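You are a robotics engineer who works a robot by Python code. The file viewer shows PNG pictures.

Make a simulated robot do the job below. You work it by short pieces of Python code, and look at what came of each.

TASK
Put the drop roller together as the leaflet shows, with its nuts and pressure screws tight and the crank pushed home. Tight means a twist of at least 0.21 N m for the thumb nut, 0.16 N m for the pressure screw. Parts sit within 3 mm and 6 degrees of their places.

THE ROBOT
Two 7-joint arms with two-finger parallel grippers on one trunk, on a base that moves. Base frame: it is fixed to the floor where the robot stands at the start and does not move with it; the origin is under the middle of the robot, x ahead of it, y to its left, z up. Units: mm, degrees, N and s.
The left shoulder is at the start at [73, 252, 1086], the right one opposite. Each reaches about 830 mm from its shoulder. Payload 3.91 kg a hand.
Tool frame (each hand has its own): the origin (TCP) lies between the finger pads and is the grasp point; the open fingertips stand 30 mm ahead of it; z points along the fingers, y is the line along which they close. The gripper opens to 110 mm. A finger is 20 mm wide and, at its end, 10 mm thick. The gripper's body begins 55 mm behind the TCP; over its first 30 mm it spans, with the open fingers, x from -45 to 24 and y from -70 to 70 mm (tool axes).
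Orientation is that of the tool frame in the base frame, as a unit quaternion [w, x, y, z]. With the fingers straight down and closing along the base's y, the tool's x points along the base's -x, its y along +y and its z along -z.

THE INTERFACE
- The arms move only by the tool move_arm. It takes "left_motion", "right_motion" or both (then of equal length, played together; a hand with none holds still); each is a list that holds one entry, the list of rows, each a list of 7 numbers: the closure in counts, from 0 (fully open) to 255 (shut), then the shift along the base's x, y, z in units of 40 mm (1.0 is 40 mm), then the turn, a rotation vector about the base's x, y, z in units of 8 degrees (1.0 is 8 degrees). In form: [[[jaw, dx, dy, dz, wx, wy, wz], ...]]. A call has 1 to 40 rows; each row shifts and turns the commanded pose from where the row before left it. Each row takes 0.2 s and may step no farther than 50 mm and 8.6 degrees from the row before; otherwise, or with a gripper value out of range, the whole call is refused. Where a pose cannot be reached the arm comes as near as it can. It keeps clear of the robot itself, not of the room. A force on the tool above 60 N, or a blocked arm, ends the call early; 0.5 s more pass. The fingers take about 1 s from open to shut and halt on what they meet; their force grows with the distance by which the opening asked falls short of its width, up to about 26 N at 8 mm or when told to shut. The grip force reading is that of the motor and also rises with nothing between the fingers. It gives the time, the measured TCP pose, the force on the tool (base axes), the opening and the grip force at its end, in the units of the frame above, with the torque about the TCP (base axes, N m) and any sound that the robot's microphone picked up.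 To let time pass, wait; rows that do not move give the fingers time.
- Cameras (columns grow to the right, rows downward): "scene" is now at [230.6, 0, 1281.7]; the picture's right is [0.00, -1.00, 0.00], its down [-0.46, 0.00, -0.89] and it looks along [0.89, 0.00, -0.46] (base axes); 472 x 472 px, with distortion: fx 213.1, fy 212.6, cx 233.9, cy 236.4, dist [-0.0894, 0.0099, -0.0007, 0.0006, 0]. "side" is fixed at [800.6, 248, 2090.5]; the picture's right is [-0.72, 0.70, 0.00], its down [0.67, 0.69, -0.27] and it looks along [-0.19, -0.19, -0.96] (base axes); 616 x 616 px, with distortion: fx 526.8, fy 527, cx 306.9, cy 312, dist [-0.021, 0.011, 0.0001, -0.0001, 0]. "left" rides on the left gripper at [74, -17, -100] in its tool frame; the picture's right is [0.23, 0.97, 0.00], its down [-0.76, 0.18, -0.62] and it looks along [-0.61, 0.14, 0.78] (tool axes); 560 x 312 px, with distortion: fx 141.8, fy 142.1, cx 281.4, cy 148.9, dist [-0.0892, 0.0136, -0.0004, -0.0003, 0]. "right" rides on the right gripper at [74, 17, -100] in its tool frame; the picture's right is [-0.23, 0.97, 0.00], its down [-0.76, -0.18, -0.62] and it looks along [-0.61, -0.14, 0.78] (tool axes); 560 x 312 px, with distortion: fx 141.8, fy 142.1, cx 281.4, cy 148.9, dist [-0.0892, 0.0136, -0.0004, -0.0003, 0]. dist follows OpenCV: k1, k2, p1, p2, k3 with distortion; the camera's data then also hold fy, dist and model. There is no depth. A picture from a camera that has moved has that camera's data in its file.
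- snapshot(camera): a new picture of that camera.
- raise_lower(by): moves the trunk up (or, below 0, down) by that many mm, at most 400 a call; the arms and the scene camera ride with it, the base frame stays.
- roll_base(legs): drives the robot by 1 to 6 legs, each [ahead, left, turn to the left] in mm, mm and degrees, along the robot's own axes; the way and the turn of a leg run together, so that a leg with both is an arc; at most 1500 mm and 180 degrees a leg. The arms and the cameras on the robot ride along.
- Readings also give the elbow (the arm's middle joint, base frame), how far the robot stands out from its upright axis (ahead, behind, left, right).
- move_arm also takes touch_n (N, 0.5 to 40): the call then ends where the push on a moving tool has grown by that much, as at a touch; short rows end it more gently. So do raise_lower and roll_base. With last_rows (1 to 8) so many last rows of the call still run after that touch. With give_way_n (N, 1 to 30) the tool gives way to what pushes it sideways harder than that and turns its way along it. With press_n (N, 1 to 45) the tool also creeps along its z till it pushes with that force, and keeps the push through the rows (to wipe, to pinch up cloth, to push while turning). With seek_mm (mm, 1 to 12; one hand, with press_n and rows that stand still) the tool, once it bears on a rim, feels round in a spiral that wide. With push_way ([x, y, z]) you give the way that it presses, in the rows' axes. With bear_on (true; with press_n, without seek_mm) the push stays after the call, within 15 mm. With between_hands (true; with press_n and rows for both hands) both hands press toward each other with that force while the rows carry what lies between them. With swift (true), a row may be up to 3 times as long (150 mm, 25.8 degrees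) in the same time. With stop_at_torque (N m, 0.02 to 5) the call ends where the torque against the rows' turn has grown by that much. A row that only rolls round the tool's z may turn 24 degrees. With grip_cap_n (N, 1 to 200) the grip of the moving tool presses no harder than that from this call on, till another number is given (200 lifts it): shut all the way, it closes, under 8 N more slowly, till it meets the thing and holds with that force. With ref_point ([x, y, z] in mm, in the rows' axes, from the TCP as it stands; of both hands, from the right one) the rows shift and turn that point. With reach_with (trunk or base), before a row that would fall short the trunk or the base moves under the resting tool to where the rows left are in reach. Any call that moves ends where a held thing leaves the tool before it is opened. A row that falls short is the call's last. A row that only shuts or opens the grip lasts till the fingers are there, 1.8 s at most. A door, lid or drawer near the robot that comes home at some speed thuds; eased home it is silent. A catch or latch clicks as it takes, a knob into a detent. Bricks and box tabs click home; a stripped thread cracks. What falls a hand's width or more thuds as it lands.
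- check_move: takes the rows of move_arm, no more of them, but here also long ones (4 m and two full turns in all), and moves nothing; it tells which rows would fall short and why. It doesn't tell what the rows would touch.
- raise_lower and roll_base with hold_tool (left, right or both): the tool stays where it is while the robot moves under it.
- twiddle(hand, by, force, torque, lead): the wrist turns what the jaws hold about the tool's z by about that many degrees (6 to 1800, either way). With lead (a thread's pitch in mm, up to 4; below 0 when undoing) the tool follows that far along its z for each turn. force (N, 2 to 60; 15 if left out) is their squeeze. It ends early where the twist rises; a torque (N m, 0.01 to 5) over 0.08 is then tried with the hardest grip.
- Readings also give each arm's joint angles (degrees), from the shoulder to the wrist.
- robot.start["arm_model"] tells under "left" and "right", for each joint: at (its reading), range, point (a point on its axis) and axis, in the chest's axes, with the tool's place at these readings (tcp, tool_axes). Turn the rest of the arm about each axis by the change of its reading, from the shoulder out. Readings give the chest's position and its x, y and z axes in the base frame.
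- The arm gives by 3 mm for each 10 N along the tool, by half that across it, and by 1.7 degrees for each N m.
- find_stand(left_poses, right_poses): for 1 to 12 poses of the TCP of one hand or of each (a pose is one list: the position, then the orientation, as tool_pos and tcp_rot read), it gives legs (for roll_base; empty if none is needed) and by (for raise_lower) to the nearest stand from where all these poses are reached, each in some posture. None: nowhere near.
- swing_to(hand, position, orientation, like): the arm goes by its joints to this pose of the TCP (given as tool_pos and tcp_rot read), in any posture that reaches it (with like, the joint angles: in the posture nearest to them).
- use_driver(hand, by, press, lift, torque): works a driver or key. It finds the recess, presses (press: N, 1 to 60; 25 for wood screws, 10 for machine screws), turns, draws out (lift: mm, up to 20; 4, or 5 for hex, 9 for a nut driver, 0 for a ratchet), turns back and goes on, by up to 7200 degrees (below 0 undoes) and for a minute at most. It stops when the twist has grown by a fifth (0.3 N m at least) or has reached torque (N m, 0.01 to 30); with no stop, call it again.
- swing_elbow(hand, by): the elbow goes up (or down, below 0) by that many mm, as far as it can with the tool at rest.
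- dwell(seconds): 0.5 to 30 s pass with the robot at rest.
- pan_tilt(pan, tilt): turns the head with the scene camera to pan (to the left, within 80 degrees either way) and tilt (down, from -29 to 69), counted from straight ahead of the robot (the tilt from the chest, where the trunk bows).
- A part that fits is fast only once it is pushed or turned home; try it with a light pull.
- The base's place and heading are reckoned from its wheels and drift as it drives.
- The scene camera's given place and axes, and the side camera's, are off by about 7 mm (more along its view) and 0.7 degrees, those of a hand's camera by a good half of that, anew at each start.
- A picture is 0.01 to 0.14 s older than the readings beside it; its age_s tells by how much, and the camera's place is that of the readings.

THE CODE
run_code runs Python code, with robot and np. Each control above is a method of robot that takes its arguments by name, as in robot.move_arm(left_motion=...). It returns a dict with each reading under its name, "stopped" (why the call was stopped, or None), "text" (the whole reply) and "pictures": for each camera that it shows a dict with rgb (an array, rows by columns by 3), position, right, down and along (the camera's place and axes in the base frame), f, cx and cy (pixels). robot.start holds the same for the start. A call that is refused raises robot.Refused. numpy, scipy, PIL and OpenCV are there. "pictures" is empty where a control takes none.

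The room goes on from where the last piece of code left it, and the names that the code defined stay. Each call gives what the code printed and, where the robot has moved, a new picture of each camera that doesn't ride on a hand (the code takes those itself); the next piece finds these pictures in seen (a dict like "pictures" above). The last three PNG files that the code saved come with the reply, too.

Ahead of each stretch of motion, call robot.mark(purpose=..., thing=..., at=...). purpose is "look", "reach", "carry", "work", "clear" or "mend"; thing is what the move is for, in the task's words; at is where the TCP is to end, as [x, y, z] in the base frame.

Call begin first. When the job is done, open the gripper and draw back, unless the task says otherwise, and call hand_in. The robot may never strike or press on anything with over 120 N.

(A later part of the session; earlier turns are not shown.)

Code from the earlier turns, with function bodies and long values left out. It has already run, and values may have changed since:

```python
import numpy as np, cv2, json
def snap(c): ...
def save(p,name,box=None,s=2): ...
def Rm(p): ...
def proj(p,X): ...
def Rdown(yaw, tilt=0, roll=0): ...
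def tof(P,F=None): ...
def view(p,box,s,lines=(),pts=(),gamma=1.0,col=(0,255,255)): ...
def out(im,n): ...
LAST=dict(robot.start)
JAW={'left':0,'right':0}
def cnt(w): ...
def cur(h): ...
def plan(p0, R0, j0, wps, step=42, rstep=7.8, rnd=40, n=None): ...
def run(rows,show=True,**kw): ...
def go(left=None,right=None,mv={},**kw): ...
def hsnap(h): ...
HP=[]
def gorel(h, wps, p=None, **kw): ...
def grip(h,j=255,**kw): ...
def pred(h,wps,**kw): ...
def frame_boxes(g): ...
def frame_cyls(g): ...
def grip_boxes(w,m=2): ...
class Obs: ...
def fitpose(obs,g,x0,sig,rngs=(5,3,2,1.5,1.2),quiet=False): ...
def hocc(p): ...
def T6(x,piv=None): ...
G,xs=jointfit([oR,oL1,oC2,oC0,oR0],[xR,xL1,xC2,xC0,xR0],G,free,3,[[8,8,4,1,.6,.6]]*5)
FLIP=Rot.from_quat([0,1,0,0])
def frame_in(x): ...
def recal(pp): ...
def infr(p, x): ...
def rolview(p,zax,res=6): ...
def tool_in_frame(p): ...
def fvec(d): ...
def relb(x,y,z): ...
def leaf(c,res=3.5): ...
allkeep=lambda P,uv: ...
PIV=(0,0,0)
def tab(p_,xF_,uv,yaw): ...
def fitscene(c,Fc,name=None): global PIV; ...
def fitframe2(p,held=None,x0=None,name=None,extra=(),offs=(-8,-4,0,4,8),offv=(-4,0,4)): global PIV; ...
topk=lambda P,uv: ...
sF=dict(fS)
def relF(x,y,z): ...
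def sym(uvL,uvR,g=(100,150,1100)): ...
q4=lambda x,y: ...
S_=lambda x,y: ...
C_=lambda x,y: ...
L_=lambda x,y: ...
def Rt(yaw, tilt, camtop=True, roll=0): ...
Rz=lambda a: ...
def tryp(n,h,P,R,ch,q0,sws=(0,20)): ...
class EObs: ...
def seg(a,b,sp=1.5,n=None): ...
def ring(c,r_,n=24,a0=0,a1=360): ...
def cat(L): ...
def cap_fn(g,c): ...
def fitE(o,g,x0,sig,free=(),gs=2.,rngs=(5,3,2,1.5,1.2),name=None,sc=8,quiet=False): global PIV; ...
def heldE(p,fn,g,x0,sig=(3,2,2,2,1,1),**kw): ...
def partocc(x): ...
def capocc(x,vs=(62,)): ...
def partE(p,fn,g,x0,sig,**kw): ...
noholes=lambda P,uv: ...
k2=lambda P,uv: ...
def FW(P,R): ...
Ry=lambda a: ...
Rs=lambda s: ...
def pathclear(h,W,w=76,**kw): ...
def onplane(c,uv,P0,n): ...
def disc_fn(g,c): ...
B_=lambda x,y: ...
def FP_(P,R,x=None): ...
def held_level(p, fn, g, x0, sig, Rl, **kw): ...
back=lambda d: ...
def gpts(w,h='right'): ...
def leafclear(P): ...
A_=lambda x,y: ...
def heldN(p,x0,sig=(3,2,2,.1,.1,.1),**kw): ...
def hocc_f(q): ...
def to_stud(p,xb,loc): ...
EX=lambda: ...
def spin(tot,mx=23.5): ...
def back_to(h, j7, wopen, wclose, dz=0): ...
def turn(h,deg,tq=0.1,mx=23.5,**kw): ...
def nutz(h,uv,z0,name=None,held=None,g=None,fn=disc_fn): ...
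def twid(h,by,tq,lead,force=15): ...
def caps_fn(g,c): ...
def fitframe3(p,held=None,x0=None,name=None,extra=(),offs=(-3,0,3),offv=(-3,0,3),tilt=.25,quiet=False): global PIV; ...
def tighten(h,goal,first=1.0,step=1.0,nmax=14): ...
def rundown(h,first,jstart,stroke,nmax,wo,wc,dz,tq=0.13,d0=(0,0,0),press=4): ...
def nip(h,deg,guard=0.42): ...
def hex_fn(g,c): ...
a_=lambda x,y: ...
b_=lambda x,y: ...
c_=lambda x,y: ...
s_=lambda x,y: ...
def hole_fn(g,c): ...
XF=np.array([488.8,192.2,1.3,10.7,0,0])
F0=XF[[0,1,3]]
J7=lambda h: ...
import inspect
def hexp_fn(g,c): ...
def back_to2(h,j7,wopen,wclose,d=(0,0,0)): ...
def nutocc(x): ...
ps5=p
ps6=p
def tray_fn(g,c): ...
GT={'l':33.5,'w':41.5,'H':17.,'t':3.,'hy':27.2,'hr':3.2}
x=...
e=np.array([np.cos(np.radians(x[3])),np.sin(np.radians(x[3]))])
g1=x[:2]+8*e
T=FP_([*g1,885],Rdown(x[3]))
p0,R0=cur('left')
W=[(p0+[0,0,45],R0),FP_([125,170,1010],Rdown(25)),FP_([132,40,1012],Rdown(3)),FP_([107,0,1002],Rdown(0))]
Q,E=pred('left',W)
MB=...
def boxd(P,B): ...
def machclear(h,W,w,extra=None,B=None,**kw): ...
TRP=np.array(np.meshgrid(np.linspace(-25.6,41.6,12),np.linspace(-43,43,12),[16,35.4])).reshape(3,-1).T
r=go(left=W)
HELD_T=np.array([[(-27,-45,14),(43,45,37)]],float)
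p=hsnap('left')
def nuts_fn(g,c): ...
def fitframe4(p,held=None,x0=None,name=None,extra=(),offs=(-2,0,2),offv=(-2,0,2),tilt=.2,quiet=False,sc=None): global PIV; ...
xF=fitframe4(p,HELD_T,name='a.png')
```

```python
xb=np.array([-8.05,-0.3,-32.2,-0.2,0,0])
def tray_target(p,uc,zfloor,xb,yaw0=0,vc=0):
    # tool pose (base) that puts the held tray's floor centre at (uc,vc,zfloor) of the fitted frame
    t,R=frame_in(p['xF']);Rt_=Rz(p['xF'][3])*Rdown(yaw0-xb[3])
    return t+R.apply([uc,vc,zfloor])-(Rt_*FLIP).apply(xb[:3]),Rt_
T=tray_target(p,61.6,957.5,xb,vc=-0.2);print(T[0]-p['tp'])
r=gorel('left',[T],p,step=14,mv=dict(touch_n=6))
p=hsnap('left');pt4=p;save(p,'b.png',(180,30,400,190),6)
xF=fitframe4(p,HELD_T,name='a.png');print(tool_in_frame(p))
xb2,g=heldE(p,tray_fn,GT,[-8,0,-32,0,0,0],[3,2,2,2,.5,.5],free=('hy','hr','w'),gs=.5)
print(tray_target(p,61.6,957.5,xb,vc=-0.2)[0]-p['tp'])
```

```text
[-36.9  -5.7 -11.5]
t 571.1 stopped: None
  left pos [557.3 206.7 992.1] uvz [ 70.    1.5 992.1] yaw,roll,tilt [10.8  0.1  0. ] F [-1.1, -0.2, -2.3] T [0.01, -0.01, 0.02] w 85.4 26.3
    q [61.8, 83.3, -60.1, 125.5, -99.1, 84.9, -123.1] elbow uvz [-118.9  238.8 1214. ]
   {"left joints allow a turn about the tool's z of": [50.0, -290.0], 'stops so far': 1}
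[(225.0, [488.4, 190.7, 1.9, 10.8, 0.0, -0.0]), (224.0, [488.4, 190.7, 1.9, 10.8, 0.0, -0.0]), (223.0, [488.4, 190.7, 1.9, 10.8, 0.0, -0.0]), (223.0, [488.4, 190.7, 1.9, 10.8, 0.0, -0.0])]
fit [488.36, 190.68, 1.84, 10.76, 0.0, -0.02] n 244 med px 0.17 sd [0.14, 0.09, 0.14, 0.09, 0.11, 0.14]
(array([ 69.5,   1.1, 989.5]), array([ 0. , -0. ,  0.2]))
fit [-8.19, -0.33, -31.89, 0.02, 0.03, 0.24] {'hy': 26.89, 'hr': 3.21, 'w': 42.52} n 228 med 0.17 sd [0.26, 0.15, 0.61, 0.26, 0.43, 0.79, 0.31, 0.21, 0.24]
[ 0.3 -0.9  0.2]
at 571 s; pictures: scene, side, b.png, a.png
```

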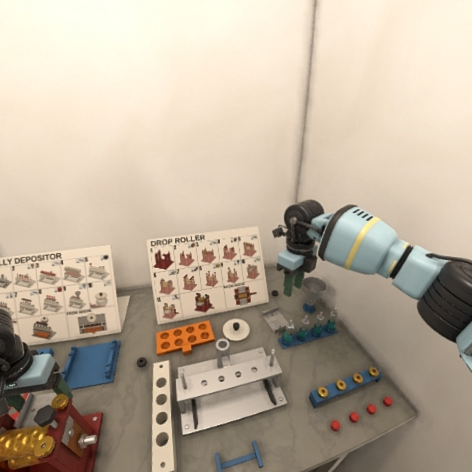

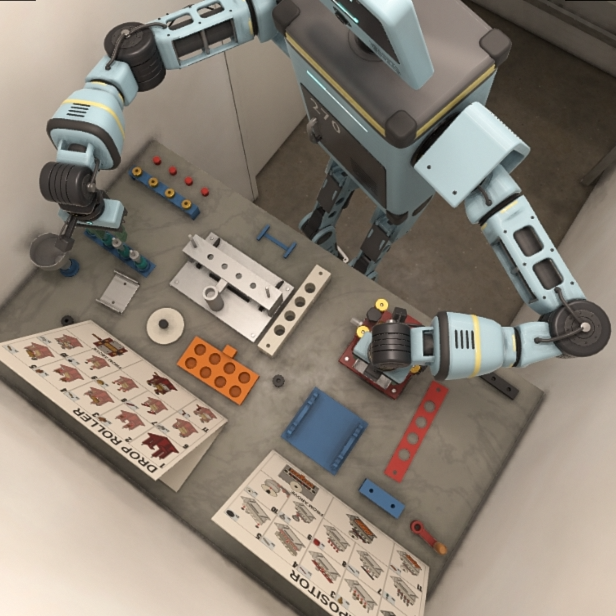

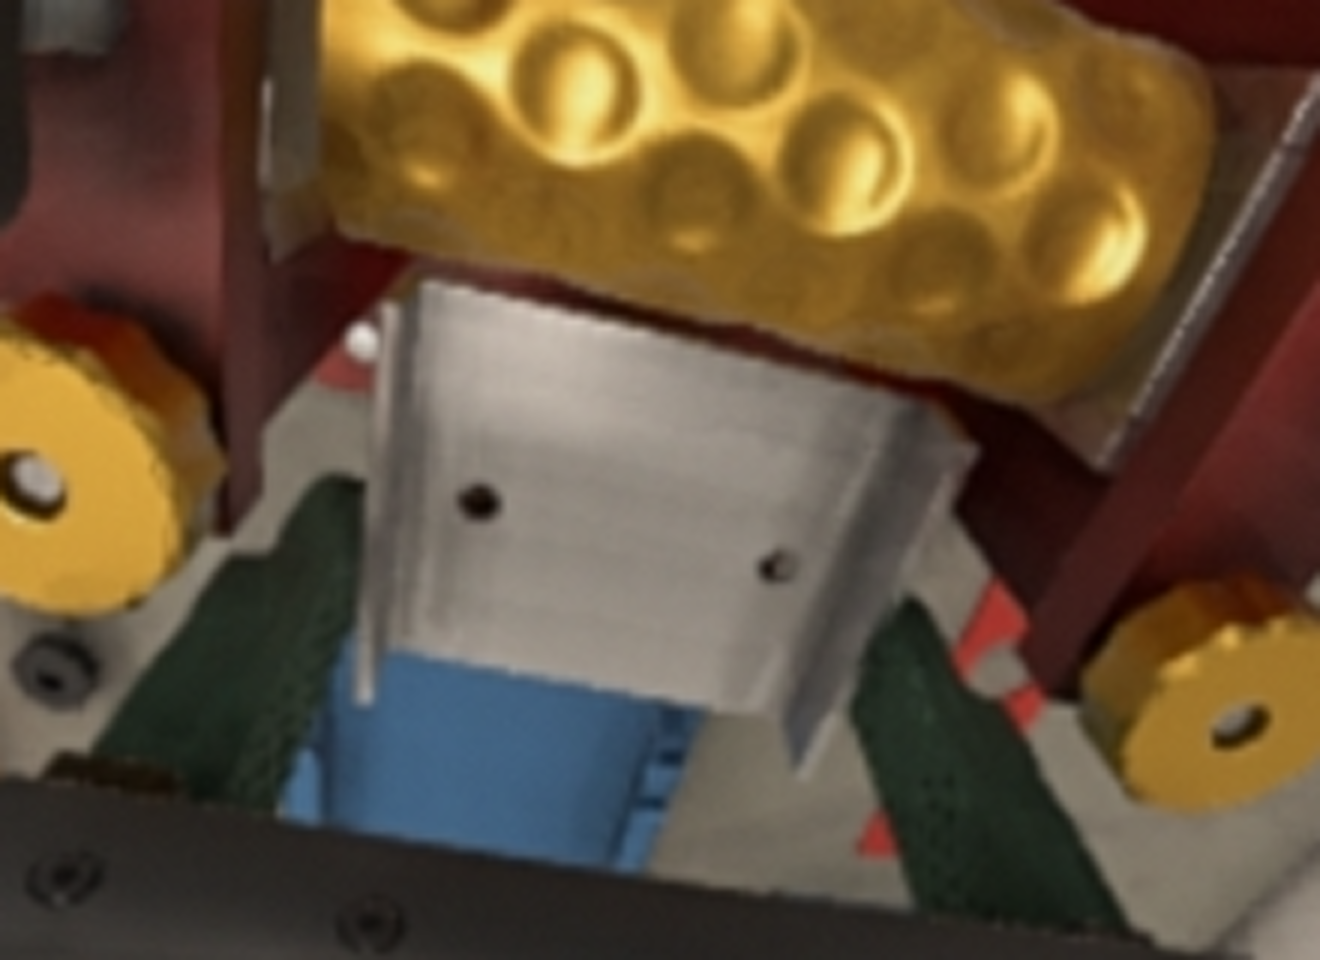

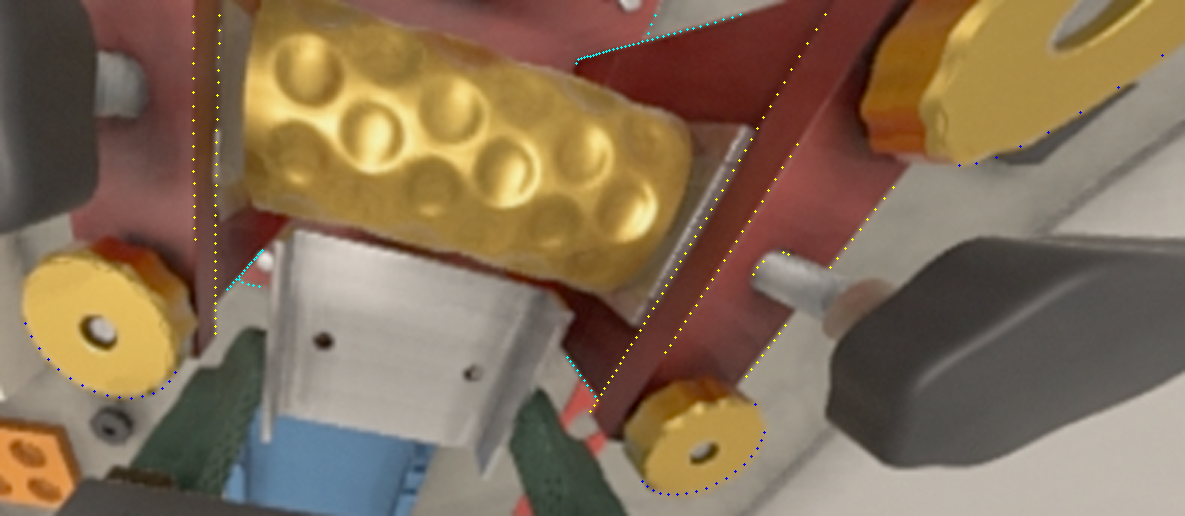

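```python
d=tray_target(p,61.7,957.5,xb,vc=-0.1)[0]-p['tp'];d[2]=0;print(d)
rows=[[255,*((d+[0,0,-2])/40),0,0,0]]+[[255,0,0,-2.2/40,0,0,0]]*7
r=run({'left':rows},touch_n=6)
p=hsnap('left');pt5=p;save(p,'b.png',(200,50,380,180),7)
xF=fitframe4(p,HELD_T,name='a.png',offs=(0,),offv=(0,));print(tool_in_frame(p))
xb2,g=heldE(p,tray_fn,GT,[-8,0,-32,0,0,0],[3,2,2,2,1.5,1.5],free=('hy','hr','w'),gs=.5)
```

```text
[ 0.4 -0.8  0. ]
t 573.3 stopped: stopped in row 8 (left hand): the force on the tool changed by as much as was asked; the commanded pose now lies on the row's line, as far along as the tool got
  left pos [559.1 206.7 980.8] uvz [ 71.8   1.2 980.8] yaw,roll,tilt [10.8  0.  -0. ] F [-1.4, 0.3, 0.7] T [-0.06, -0.05, 0.0] w 85.4 25.4
    q [60.5, 82.7, -60.8, 124.9, -100.6, 83.4, -123.0] elbow uvz [-116.2  240.3 1211.4]
   {"left joints allow a turn about the tool's z of": [50.0, -290.0], 'stops so far': 1, 'stopped in row 8 (left hand)': "the force on the tool changed by as much as was asked; the commanded pose now lies on the row's line, as far along as the tool got"}
[(191.0, [489.1, 192.7, 3.1, 10.6, -0.2, -0.1])]
fit [489.08, 192.71, 3.07, 10.63, -0.1, -0.07] n 221 med px 0.17 sd [0.14, 0.09, 0.13, 0.08, 0.16, 0.16]
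(array([ 70. ,  -0.1, 976.9]), array([0. , 0. , 0.1]))
fit [-7.79, -0.25, -32.36, -0.12, 0.23, 0.17] {'hy': 26.99, 'hr': 3.95, 'w': 42.66} n 243 med 0.17 sd [0.32, 0.15, 0.75, 0.26, 0.64, 0.75, 0.27, 0.22, 0.28]
at 573 s; pictures: scene, side, b.png, a.png
```

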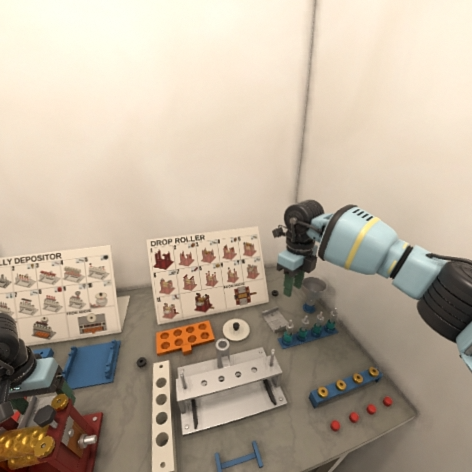

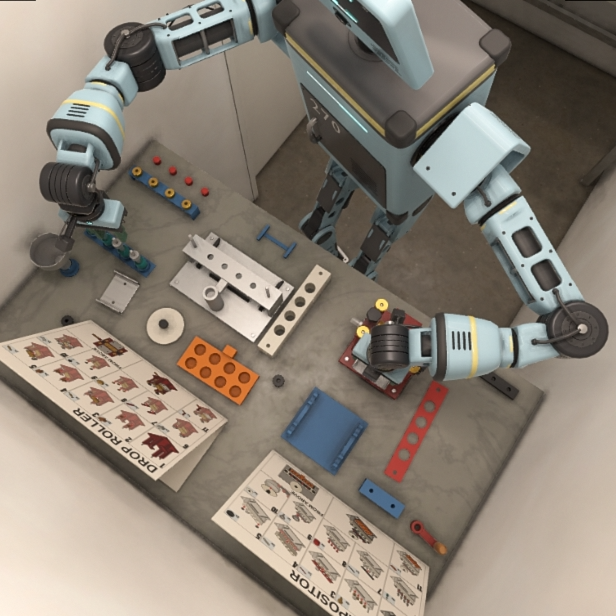

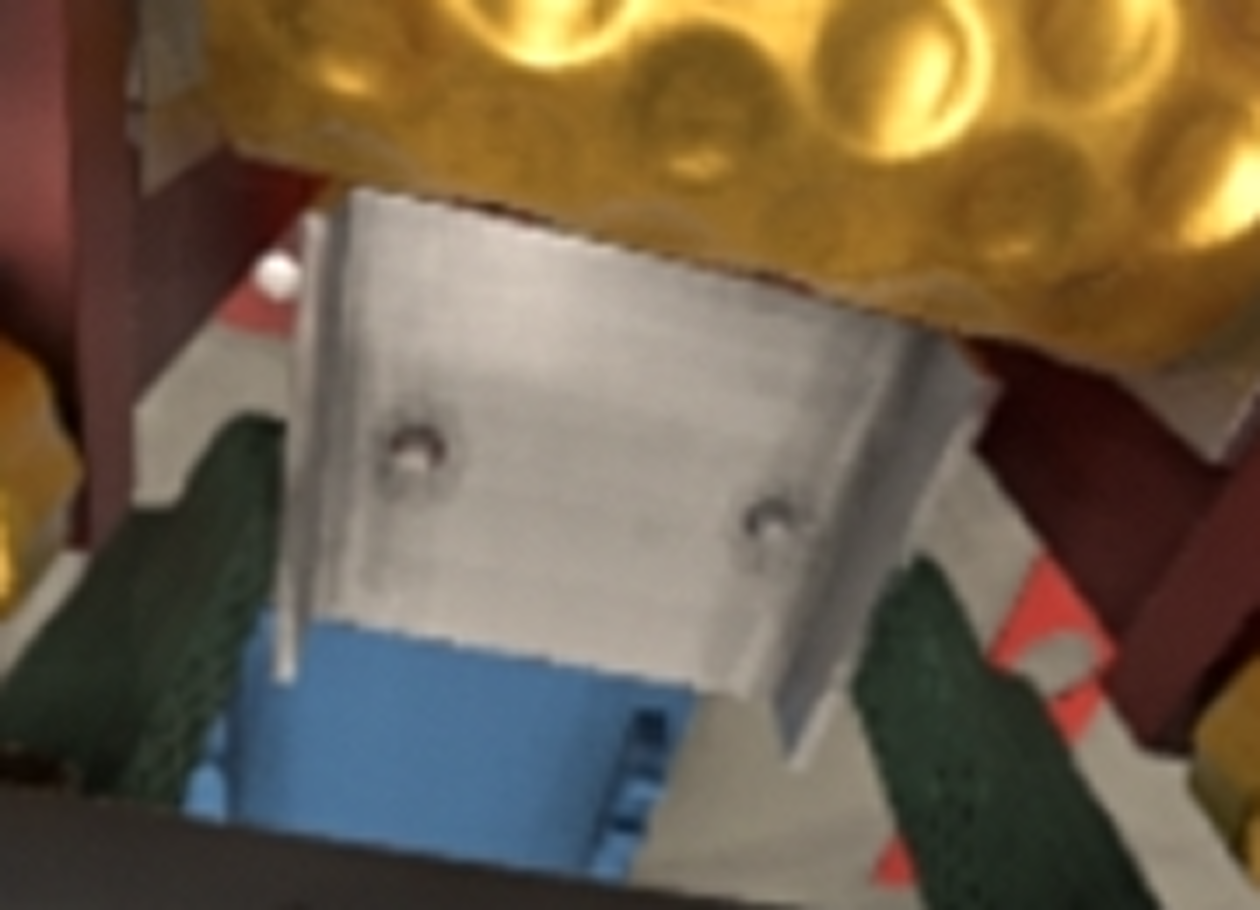

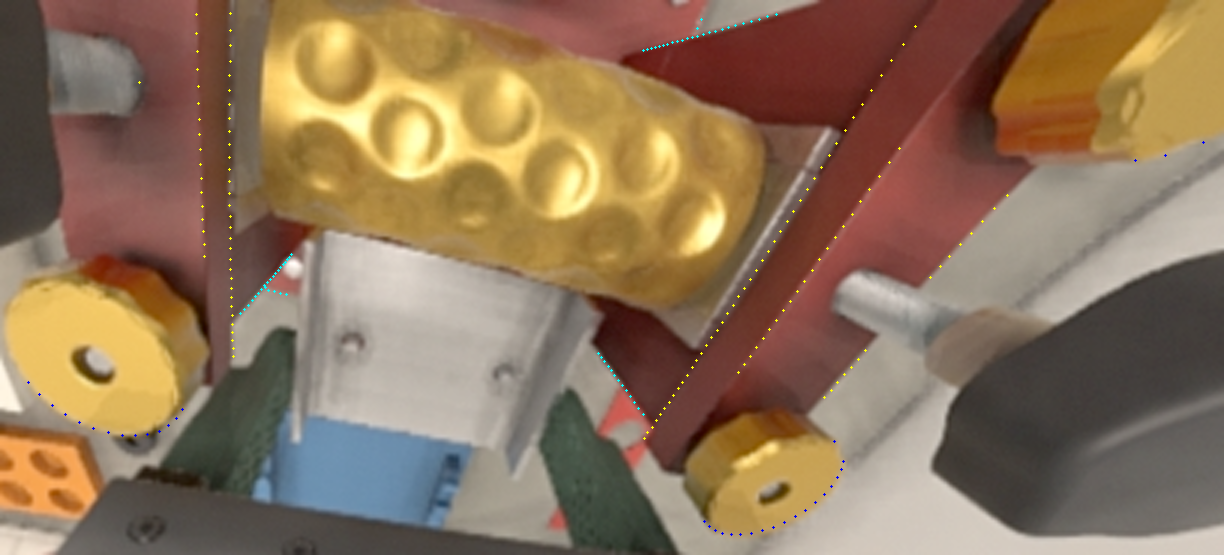

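```python
s=snap('side');sF['rgb']=s['rgb']
uv=proj(sF,np.array([[294,290,875.]]))[0];print(uv,sF['position'])
ims=[view(sF,[uv[0]-32,uv[1]-32,uv[0]+32,uv[1]+32],14)]
out(ims[0],'a.png')
# all hand pictures that see the crank
L=[]
for i,q in enumerate(HP):
    if q['hand']!='left' or np.abs(np.array(q['base'])-np.array(LAST['robot x, y, heading'])).max()>3: continue
    c=infr(q,XF);X=np.array([[290.4,265.8,869],[297,320,900.]]);d=(X-c['position'])@Rm(c)[2]
    if (d<20).any(): continue
    uv=proj(c,X)
    if (uv[:,0]>0).all() and (uv[:,0]<560).all() and (uv[:,1]>0).all() and (uv[:,1]<200).all(): L.append(i);print(i,c['position'].round(),uv.round().tolist())
```

```text
[426.4 535.8] [ 319.6   -8.8 2083.8]
100 [ -38.   79. 1170.] [[370.0, 155.0], [393.0, 160.0]]
101 [ 339.   90. 1056.] [[232.0, 153.0], [209.0, 180.0]]
102 [ 339.   90. 1056.] [[232.0, 153.0], [209.0, 180.0]]
103 [ 338.   87. 1026.] [[228.0, 166.0], [204.0, 194.0]]
106 [ -66.  -22. 1171.] [[450.0, 114.0], [488.0, 110.0]]
107 [ -66.  -22. 1169.] [[451.0, 116.0], [491.0, 112.0]]
108 [ -66.  -22. 1169.] [[451.0, 116.0], [490.0, 112.0]]
109 [ -66.  -22. 1166.] [[452.0, 115.0], [492.0, 112.0]]
110 [ -65.  -22. 1166.] [[451.0, 115.0], [490.0, 111.0]]
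116 [ -36.  132. 1204.] [[443.0, 51.0], [502.0, 16.0]]
117 [ -34.  132. 1172.] [[459.0, 51.0], [546.0, 2.0]]
118 [ -76.   69. 1170.] [[355.0, 171.0], [375.0, 178.0]]
119 [ -76.   68. 1171.] [[354.0, 171.0], [374.0, 178.0]]
120 [ -77.   68. 1169.] [[354.0, 171.0], [375.0, 178.0]]
121 [ -28.   -8. 1170.] [[227.0, 180.0], [232.0, 196.0]]
125 [  33.  -20. 1104.] [[360.0, 183.0], [380.0, 196.0]]
126 [  33.  -20. 1104.] [[360.0, 183.0], [380.0, 196.0]]
at 573 s; pictures: a.png
```

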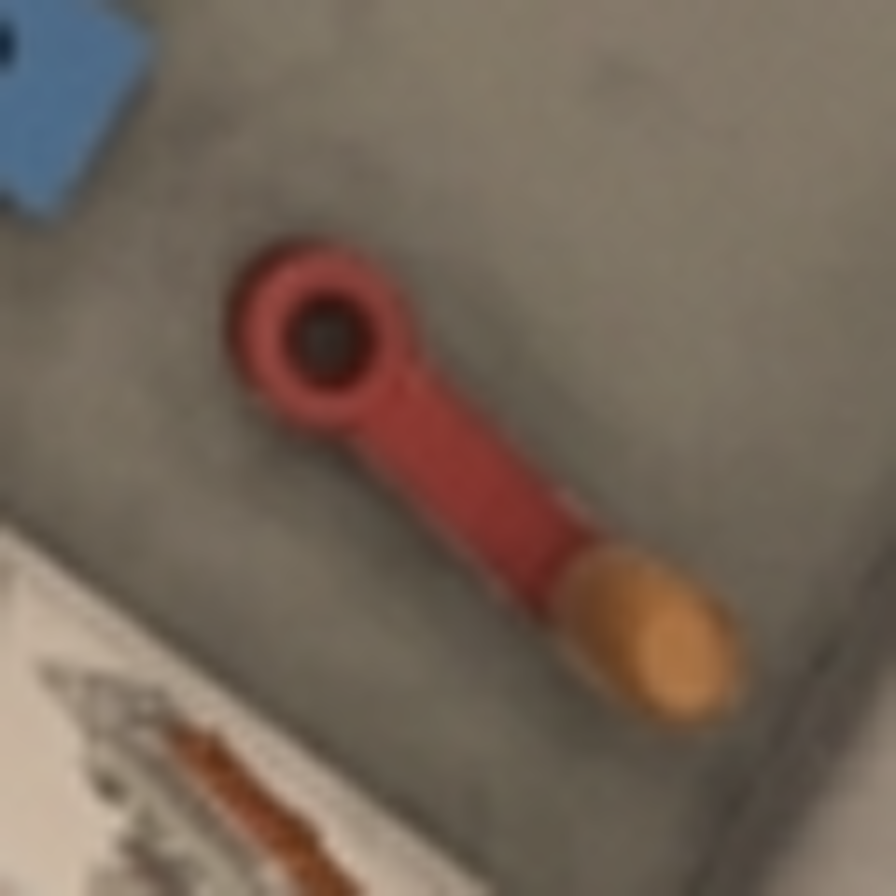

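```python
def crop(q,X,hw,hh,s,gamma=.8,**kw):
    c=infr(q,XF);uv=proj(c,np.array([X],float))[0]
    x0=int(max(0,min(560-2*hw,uv[0]-hw)));y0=int(max(0,min(312-2*hh,uv[1]-hh)))
    return view(c,[x0,y0,x0+2*hw,y0+2*hh],s,gamma=gamma,**kw)
ims=[crop(HP[i],[294,290,875],30,22,10) for i in(116,117,109,110)]
out(np.vstack([np.hstack(ims[:2]),np.hstack(ims[2:])]),'a.png')
ims=[crop(q,[292,275,869],30,40,10) for q in(ps5,ps6)]
out(np.hstack(ims),'b.png')
ims=[crop(q,[292,275,869],30,25,10) for q in(HP[102],HP[103])]
out(np.hstack(ims),'c.png')
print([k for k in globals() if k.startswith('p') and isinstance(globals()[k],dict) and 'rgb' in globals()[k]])
```

```text
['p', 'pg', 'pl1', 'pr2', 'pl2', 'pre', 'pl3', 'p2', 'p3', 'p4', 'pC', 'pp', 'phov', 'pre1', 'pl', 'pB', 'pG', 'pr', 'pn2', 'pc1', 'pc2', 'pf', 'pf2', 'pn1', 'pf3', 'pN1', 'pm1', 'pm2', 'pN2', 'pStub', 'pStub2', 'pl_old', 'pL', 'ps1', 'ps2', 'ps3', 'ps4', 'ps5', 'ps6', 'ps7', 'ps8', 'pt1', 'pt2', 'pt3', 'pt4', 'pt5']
at 573 s; pictures: a.png, b.png, c.png
```

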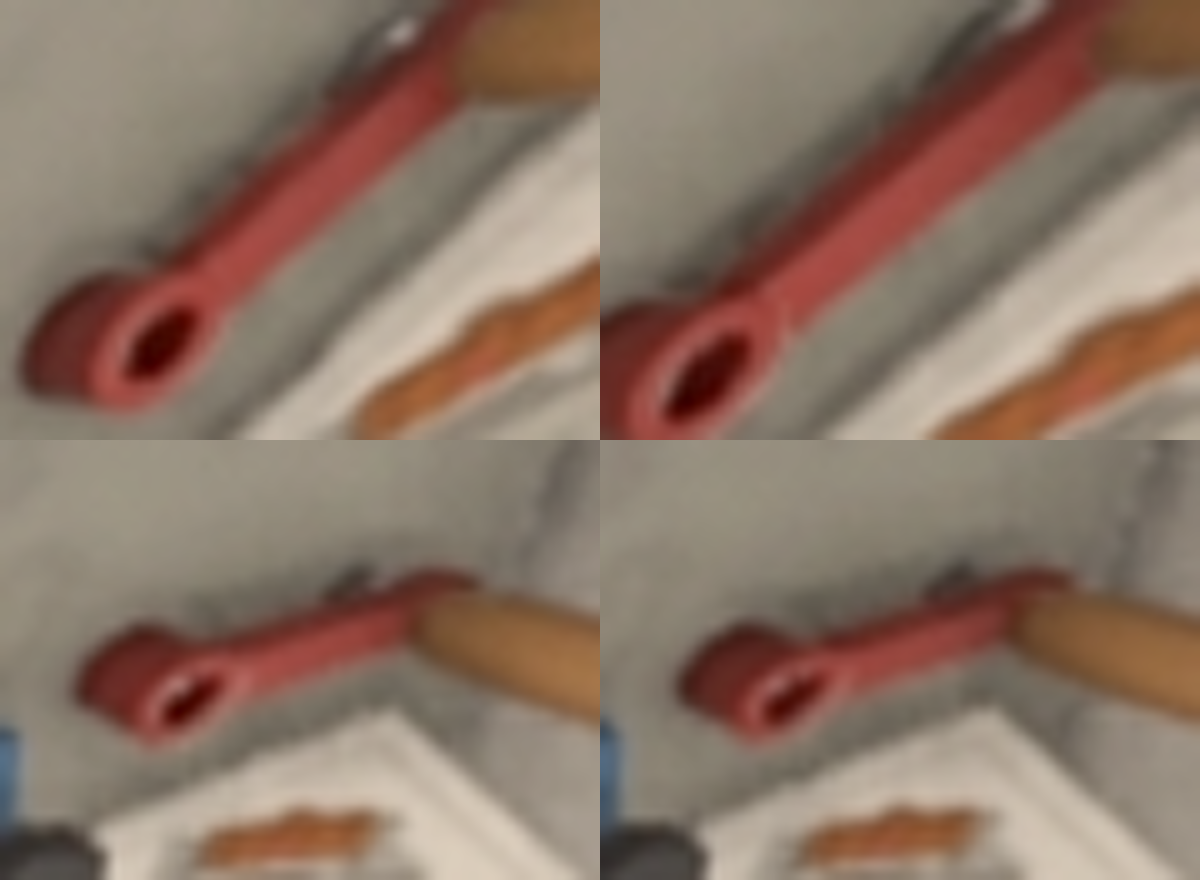

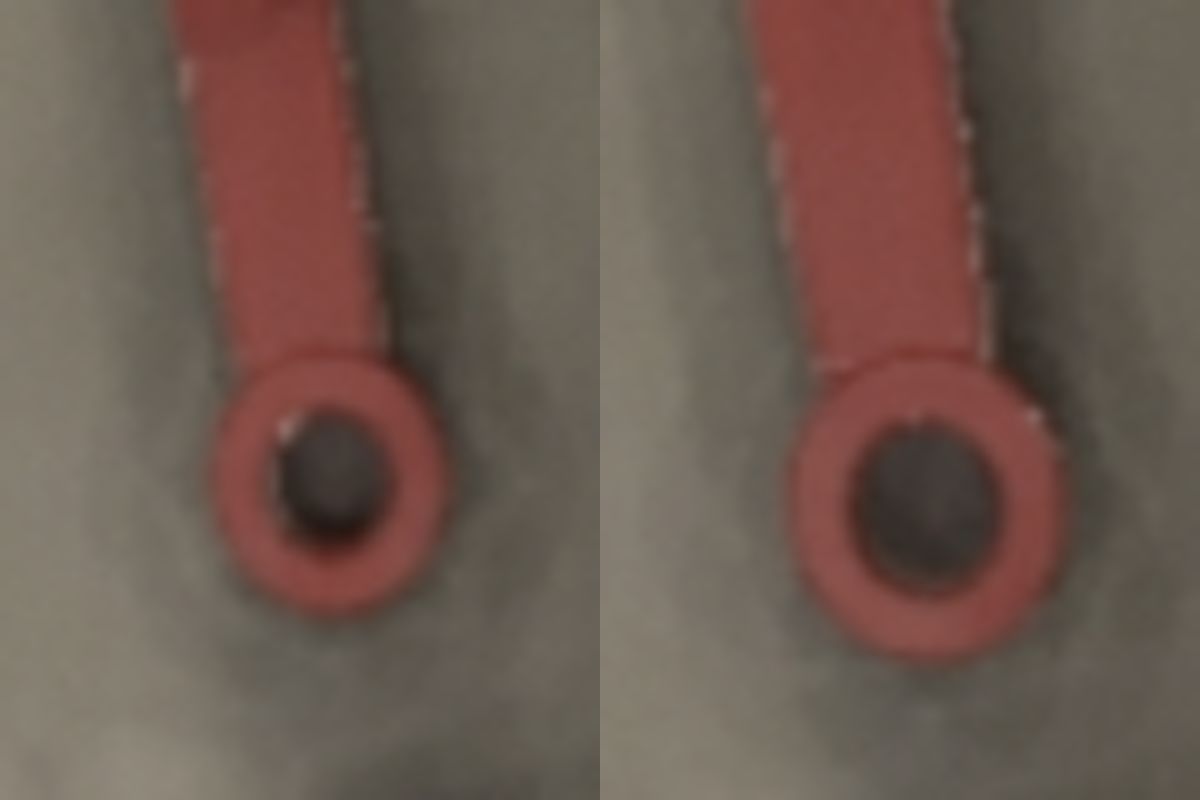

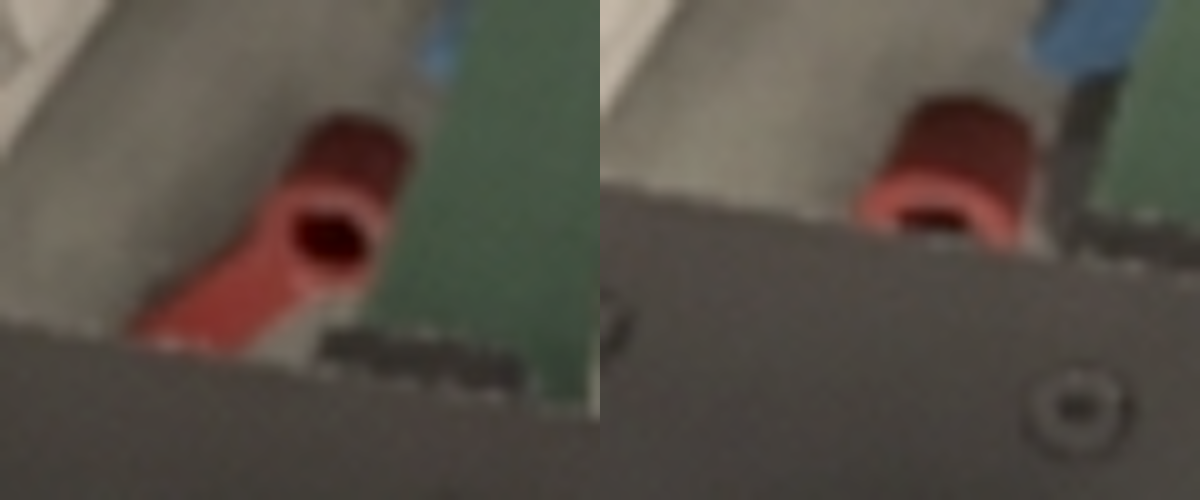

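```python
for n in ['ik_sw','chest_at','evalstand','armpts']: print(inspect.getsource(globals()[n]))
def crank_fn(g,c):
    # origin: centre of the hub's top (outer) face; x along the arm; z outward
    c=np.array(c,float);R_,H=g['R'],g['H'];L=[];a0=np.degrees(np.arcsin(g['aw']/R_))
    L.append(ring((0,0,0),R_,26,a0+3,357-a0));L.append(ring((0,0,0),g['br'],20))
    for s in(1,-1): L.append(seg((R_,s*g['aw'],g['az']),(g['L']-12,s*g['aw'],g['az']),n=20))
    d=np.hypot(c[0],c[1])
    if d>R_*1.6:
        th=np.degrees(np.arctan2(c[1],c[0]));ph=np.degrees(np.arccos(R_/d))
        P,D=ring((0,0,-H),R_,16,th-ph,th+ph);k=~((P[:,0]>0)&(np.abs(P[:,1])<g['aw']+4));L.append((P[k],D[k]))
        for s in(1,-1):
            a=np.radians(th+s*ph);q=R_*np.array([np.cos(a),np.sin(a),0])
            if not(q[0]>0 and abs(q[1])<g['aw']+5): L.append(seg(q-[0,0,1],q-[0,0,H-1],n=8))
    return cat(L)
GK={'R':13.,'H':19.,'br':7.,'aw':8.,'az':-.5,'L':55.}
for q,n in((ps5,None),(ps6,'a.png'),(HP[116],None),(HP[117],'b.png'),(HP[109],None),(HP[102],None),(sF,'c.png')):
    c=infr(q,q.get('xF',XF)) if q is not sF else q
    x,g=fitE(EObs(c,crank_fn,[]),GK,[290.4,265.8,869,83,0,0],[5,5,1.,4,.3,.3],free=('R','H','br','aw'),gs=1.5,name=n,sc=14)
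```

```text
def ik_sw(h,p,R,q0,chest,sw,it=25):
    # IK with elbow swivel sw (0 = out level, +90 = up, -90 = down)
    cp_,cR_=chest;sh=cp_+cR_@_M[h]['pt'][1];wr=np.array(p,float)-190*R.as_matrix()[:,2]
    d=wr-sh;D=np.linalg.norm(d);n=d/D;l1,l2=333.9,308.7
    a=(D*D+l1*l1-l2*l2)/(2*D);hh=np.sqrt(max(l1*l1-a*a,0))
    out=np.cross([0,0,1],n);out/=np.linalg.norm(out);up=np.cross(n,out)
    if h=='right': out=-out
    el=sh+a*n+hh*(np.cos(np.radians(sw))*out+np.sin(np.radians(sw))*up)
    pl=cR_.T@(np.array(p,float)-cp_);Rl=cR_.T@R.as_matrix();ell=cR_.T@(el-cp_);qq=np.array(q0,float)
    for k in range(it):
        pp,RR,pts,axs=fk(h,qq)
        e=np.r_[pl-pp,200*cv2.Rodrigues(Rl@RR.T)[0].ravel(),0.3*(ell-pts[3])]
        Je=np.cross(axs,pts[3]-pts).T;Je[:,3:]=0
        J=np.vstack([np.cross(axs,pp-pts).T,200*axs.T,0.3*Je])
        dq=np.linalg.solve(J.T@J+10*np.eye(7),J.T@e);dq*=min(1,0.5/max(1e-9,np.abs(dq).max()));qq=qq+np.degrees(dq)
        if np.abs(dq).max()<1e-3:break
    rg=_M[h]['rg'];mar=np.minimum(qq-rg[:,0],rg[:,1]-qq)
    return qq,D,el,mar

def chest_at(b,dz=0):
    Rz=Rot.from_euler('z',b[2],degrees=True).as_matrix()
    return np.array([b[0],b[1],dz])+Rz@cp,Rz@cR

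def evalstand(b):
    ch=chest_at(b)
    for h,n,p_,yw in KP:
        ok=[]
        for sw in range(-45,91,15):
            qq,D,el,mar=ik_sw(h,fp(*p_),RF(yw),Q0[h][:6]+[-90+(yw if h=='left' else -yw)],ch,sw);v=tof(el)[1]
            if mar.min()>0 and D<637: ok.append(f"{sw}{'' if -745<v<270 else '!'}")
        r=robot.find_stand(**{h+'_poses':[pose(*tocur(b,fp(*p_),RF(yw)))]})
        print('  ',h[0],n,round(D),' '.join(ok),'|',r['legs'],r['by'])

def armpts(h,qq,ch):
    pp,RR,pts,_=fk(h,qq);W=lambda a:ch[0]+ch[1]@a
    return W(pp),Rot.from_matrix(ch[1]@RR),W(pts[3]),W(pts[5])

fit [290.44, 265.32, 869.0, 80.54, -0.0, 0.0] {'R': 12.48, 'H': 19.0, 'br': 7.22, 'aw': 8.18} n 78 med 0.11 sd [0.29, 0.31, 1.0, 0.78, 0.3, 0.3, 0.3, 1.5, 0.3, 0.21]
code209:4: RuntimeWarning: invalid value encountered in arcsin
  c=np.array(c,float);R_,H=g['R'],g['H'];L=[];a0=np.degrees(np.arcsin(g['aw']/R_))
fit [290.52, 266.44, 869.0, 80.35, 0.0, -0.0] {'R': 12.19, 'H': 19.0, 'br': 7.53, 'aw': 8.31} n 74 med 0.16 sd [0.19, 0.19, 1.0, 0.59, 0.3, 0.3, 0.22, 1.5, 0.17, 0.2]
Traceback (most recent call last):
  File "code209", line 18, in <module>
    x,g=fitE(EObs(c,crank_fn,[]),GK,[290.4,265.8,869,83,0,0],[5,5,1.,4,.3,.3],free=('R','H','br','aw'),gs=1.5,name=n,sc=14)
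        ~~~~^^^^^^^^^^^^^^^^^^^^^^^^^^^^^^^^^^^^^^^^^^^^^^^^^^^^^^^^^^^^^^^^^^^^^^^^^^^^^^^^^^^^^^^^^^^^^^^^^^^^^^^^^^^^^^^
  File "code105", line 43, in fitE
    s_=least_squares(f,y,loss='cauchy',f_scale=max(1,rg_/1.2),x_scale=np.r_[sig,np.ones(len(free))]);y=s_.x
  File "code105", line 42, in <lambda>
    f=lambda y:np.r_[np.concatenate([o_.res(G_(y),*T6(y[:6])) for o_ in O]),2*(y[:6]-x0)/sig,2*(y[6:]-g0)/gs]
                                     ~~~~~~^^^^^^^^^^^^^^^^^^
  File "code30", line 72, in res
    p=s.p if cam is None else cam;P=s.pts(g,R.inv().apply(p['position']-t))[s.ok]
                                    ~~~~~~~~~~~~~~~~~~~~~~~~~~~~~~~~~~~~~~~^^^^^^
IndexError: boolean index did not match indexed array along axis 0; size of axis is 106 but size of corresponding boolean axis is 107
at 573 s; pictures: a.png
```

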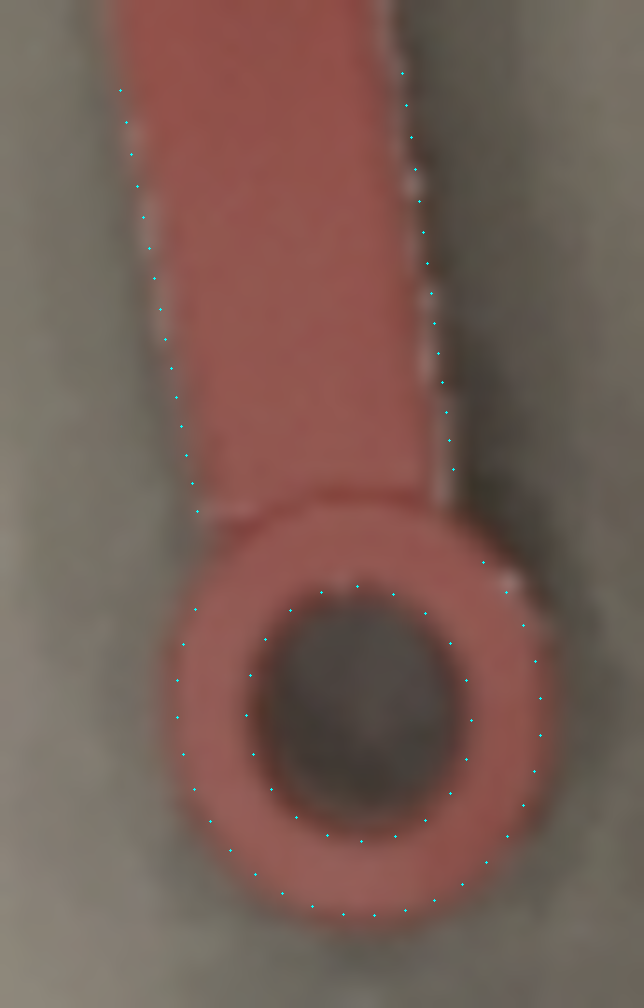

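```python
def redim(q,k=3.2):
    a=q['rgb'].astype(float);r=(a[...,0]-a[...,1])/(a.sum(2)/3+25)*110*k/2;q2=dict(q);q2['rgb']=np.repeat(np.clip(r,0,255)[...,None],3,2).astype(np.uint8);return q2
def crank_mk(cc,g0,bore=True,arm=True):
    # cc: camera position in crank coordinates (fixed for the choice of points)
    d=np.hypot(cc[0],cc[1]);th=np.degrees(np.arctan2(cc[1],cc[0]));side=d>g0['R']*1.6
    ph=np.degrees(np.arccos(min(1,g0['R']/d)))
    A=np.arange(-180,180,10.)+5;face=np.cos(np.radians(A-th))>g0['R']/d;free_=np.abs(A)>48
    def fn(g,c):
        R_,H=g['R'],g['H'];L=[]
        for a,f,fr in zip(A,face,free_):
            if fr: L.append(ring((0,0,-H if (f and side) else 0),R_,1,a-5,a+5))
        if side:
            for s in(1,-1):
                a=(th+s*ph+180)%360-180
                if abs(a)>48: q=R_*np.array([np.cos(np.radians(a)),np.sin(np.radians(a)),0]);L.append(seg(q-[0,0,1],q-[0,0,H-1],n=8))
        if bore and not side: L.append(ring((0,0,0),g['br'],20))
        if arm:
            for s in(1,-1):
                z=-g['at'] if s*cc[1]>g0['aw']+2 else -.3
                L.append(seg((R_+3,s*g['aw'],z),(g['L']-12,s*g['aw'],z),n=20))
        return cat(L)
    return fn
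GK={'R':13.,'H':19.,'br':7.,'aw':8.,'at':6.,'L':55.}
x0=np.array([290.4,265.8,869,80.5,0,0]);Os=[]
for q,n in((ps5,None),(ps6,'a.png'),(HP[116],None),(HP[117],'b.png'),(HP[109],None),(HP[102],None),(sF,'c.png')):
    c=redim(infr(q,q.get('xF',XF)) if q is not sF else q);cc=Rz(80.5).inv().apply(c['position']-x0[:3])
    oc=[] if q is sF else [(tof(q['tp'])-[0,0,XF[2]],Rz(F0[2]).inv()*q['tR'],grip_boxes(q['w']))]
    o=EObs(c,crank_mk(cc,GK),oc);Os.append(o)
    x,g=fitE(o,GK,x0,[5,5,1.,4,.3,.3],free=('R','H','br','aw','at'),gs=1.5,name=n,sc=14)
```

```text
fit [290.58, 265.25, 869.01, 80.82, 0.0, -0.0] {'R': 13.57, 'H': 19.0, 'br': 6.03, 'aw': 8.14, 'at': 6.0} n 80 med 0.11 sd [0.2, 0.28, 1.0, 0.52, 0.3, 0.3, 0.21, 1.5, 0.31, 0.19, 1.5]
fit [290.61, 266.52, 869.0, 81.28, 0.0, 0.0] {'R': 13.4, 'H': 19.0, 'br': 6.31, 'aw': 7.66, 'at': 5.98} n 73 med 0.1 sd [0.17, 0.18, 1.0, 0.43, 0.3, 0.3, 0.18, 1.5, 0.17, 0.15, 1.5]
fit [290.74, 266.18, 869.01, 83.23, -0.01, 0.0] {'R': 11.97, 'H': 18.69, 'br': 7.0, 'aw': 7.72, 'at': 8.08} n 71 med 0.09 sd [1.4, 1.0, 0.98, 2.46, 0.3, 0.3, 0.89, 1.59, 1.5, 1.37, 3.01]
fit [290.04, 265.24, 868.96, 82.46, -0.01, 0.0] {'R': 11.77, 'H': 18.81, 'br': 7.0, 'aw': 7.45, 'at': 9.32} n 73 med 0.09 sd [1.42, 0.91, 0.99, 2.27, 0.3, 0.3, 0.77, 1.36, 1.5, 1.54, 3.14]
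fit [289.86, 265.41, 868.95, 81.35, 0.0, 0.0] {'R': 11.41, 'H': 17.43, 'br': 7.0, 'aw': 8.6, 'at': 6.13} n 80 med 0.06 sd [2.19, 1.96, 0.98, 3.25, 0.3, 0.3, 0.71, 2.17, 1.5, 1.01, 1.5]
fit [291.18, 267.58, 869.03, 79.77, 0.0, 0.01] {'R': 12.69, 'H': 18.78, 'br': 7.0, 'aw': 9.0, 'at': 6.13} n 20 med 0.18 sd [2.14, 2.87, 1.0, 4.79, 0.3, 0.3, 1.81, 1.68, 1.5, 3.02, 1.57]
fit [290.35, 266.86, 869.01, 81.0, -0.0, 0.01] {'R': 13.37, 'H': 18.92, 'br': 7.0, 'aw': 7.86, 'at': 6.0} n 82 med 0.06 sd [0.52, 0.9, 1.0, 1.2, 0.3, 0.3, 0.52, 1.52, 1.5, 0.39, 1.5]
at 573 s; pictures: a.png, b.png, c.png
```

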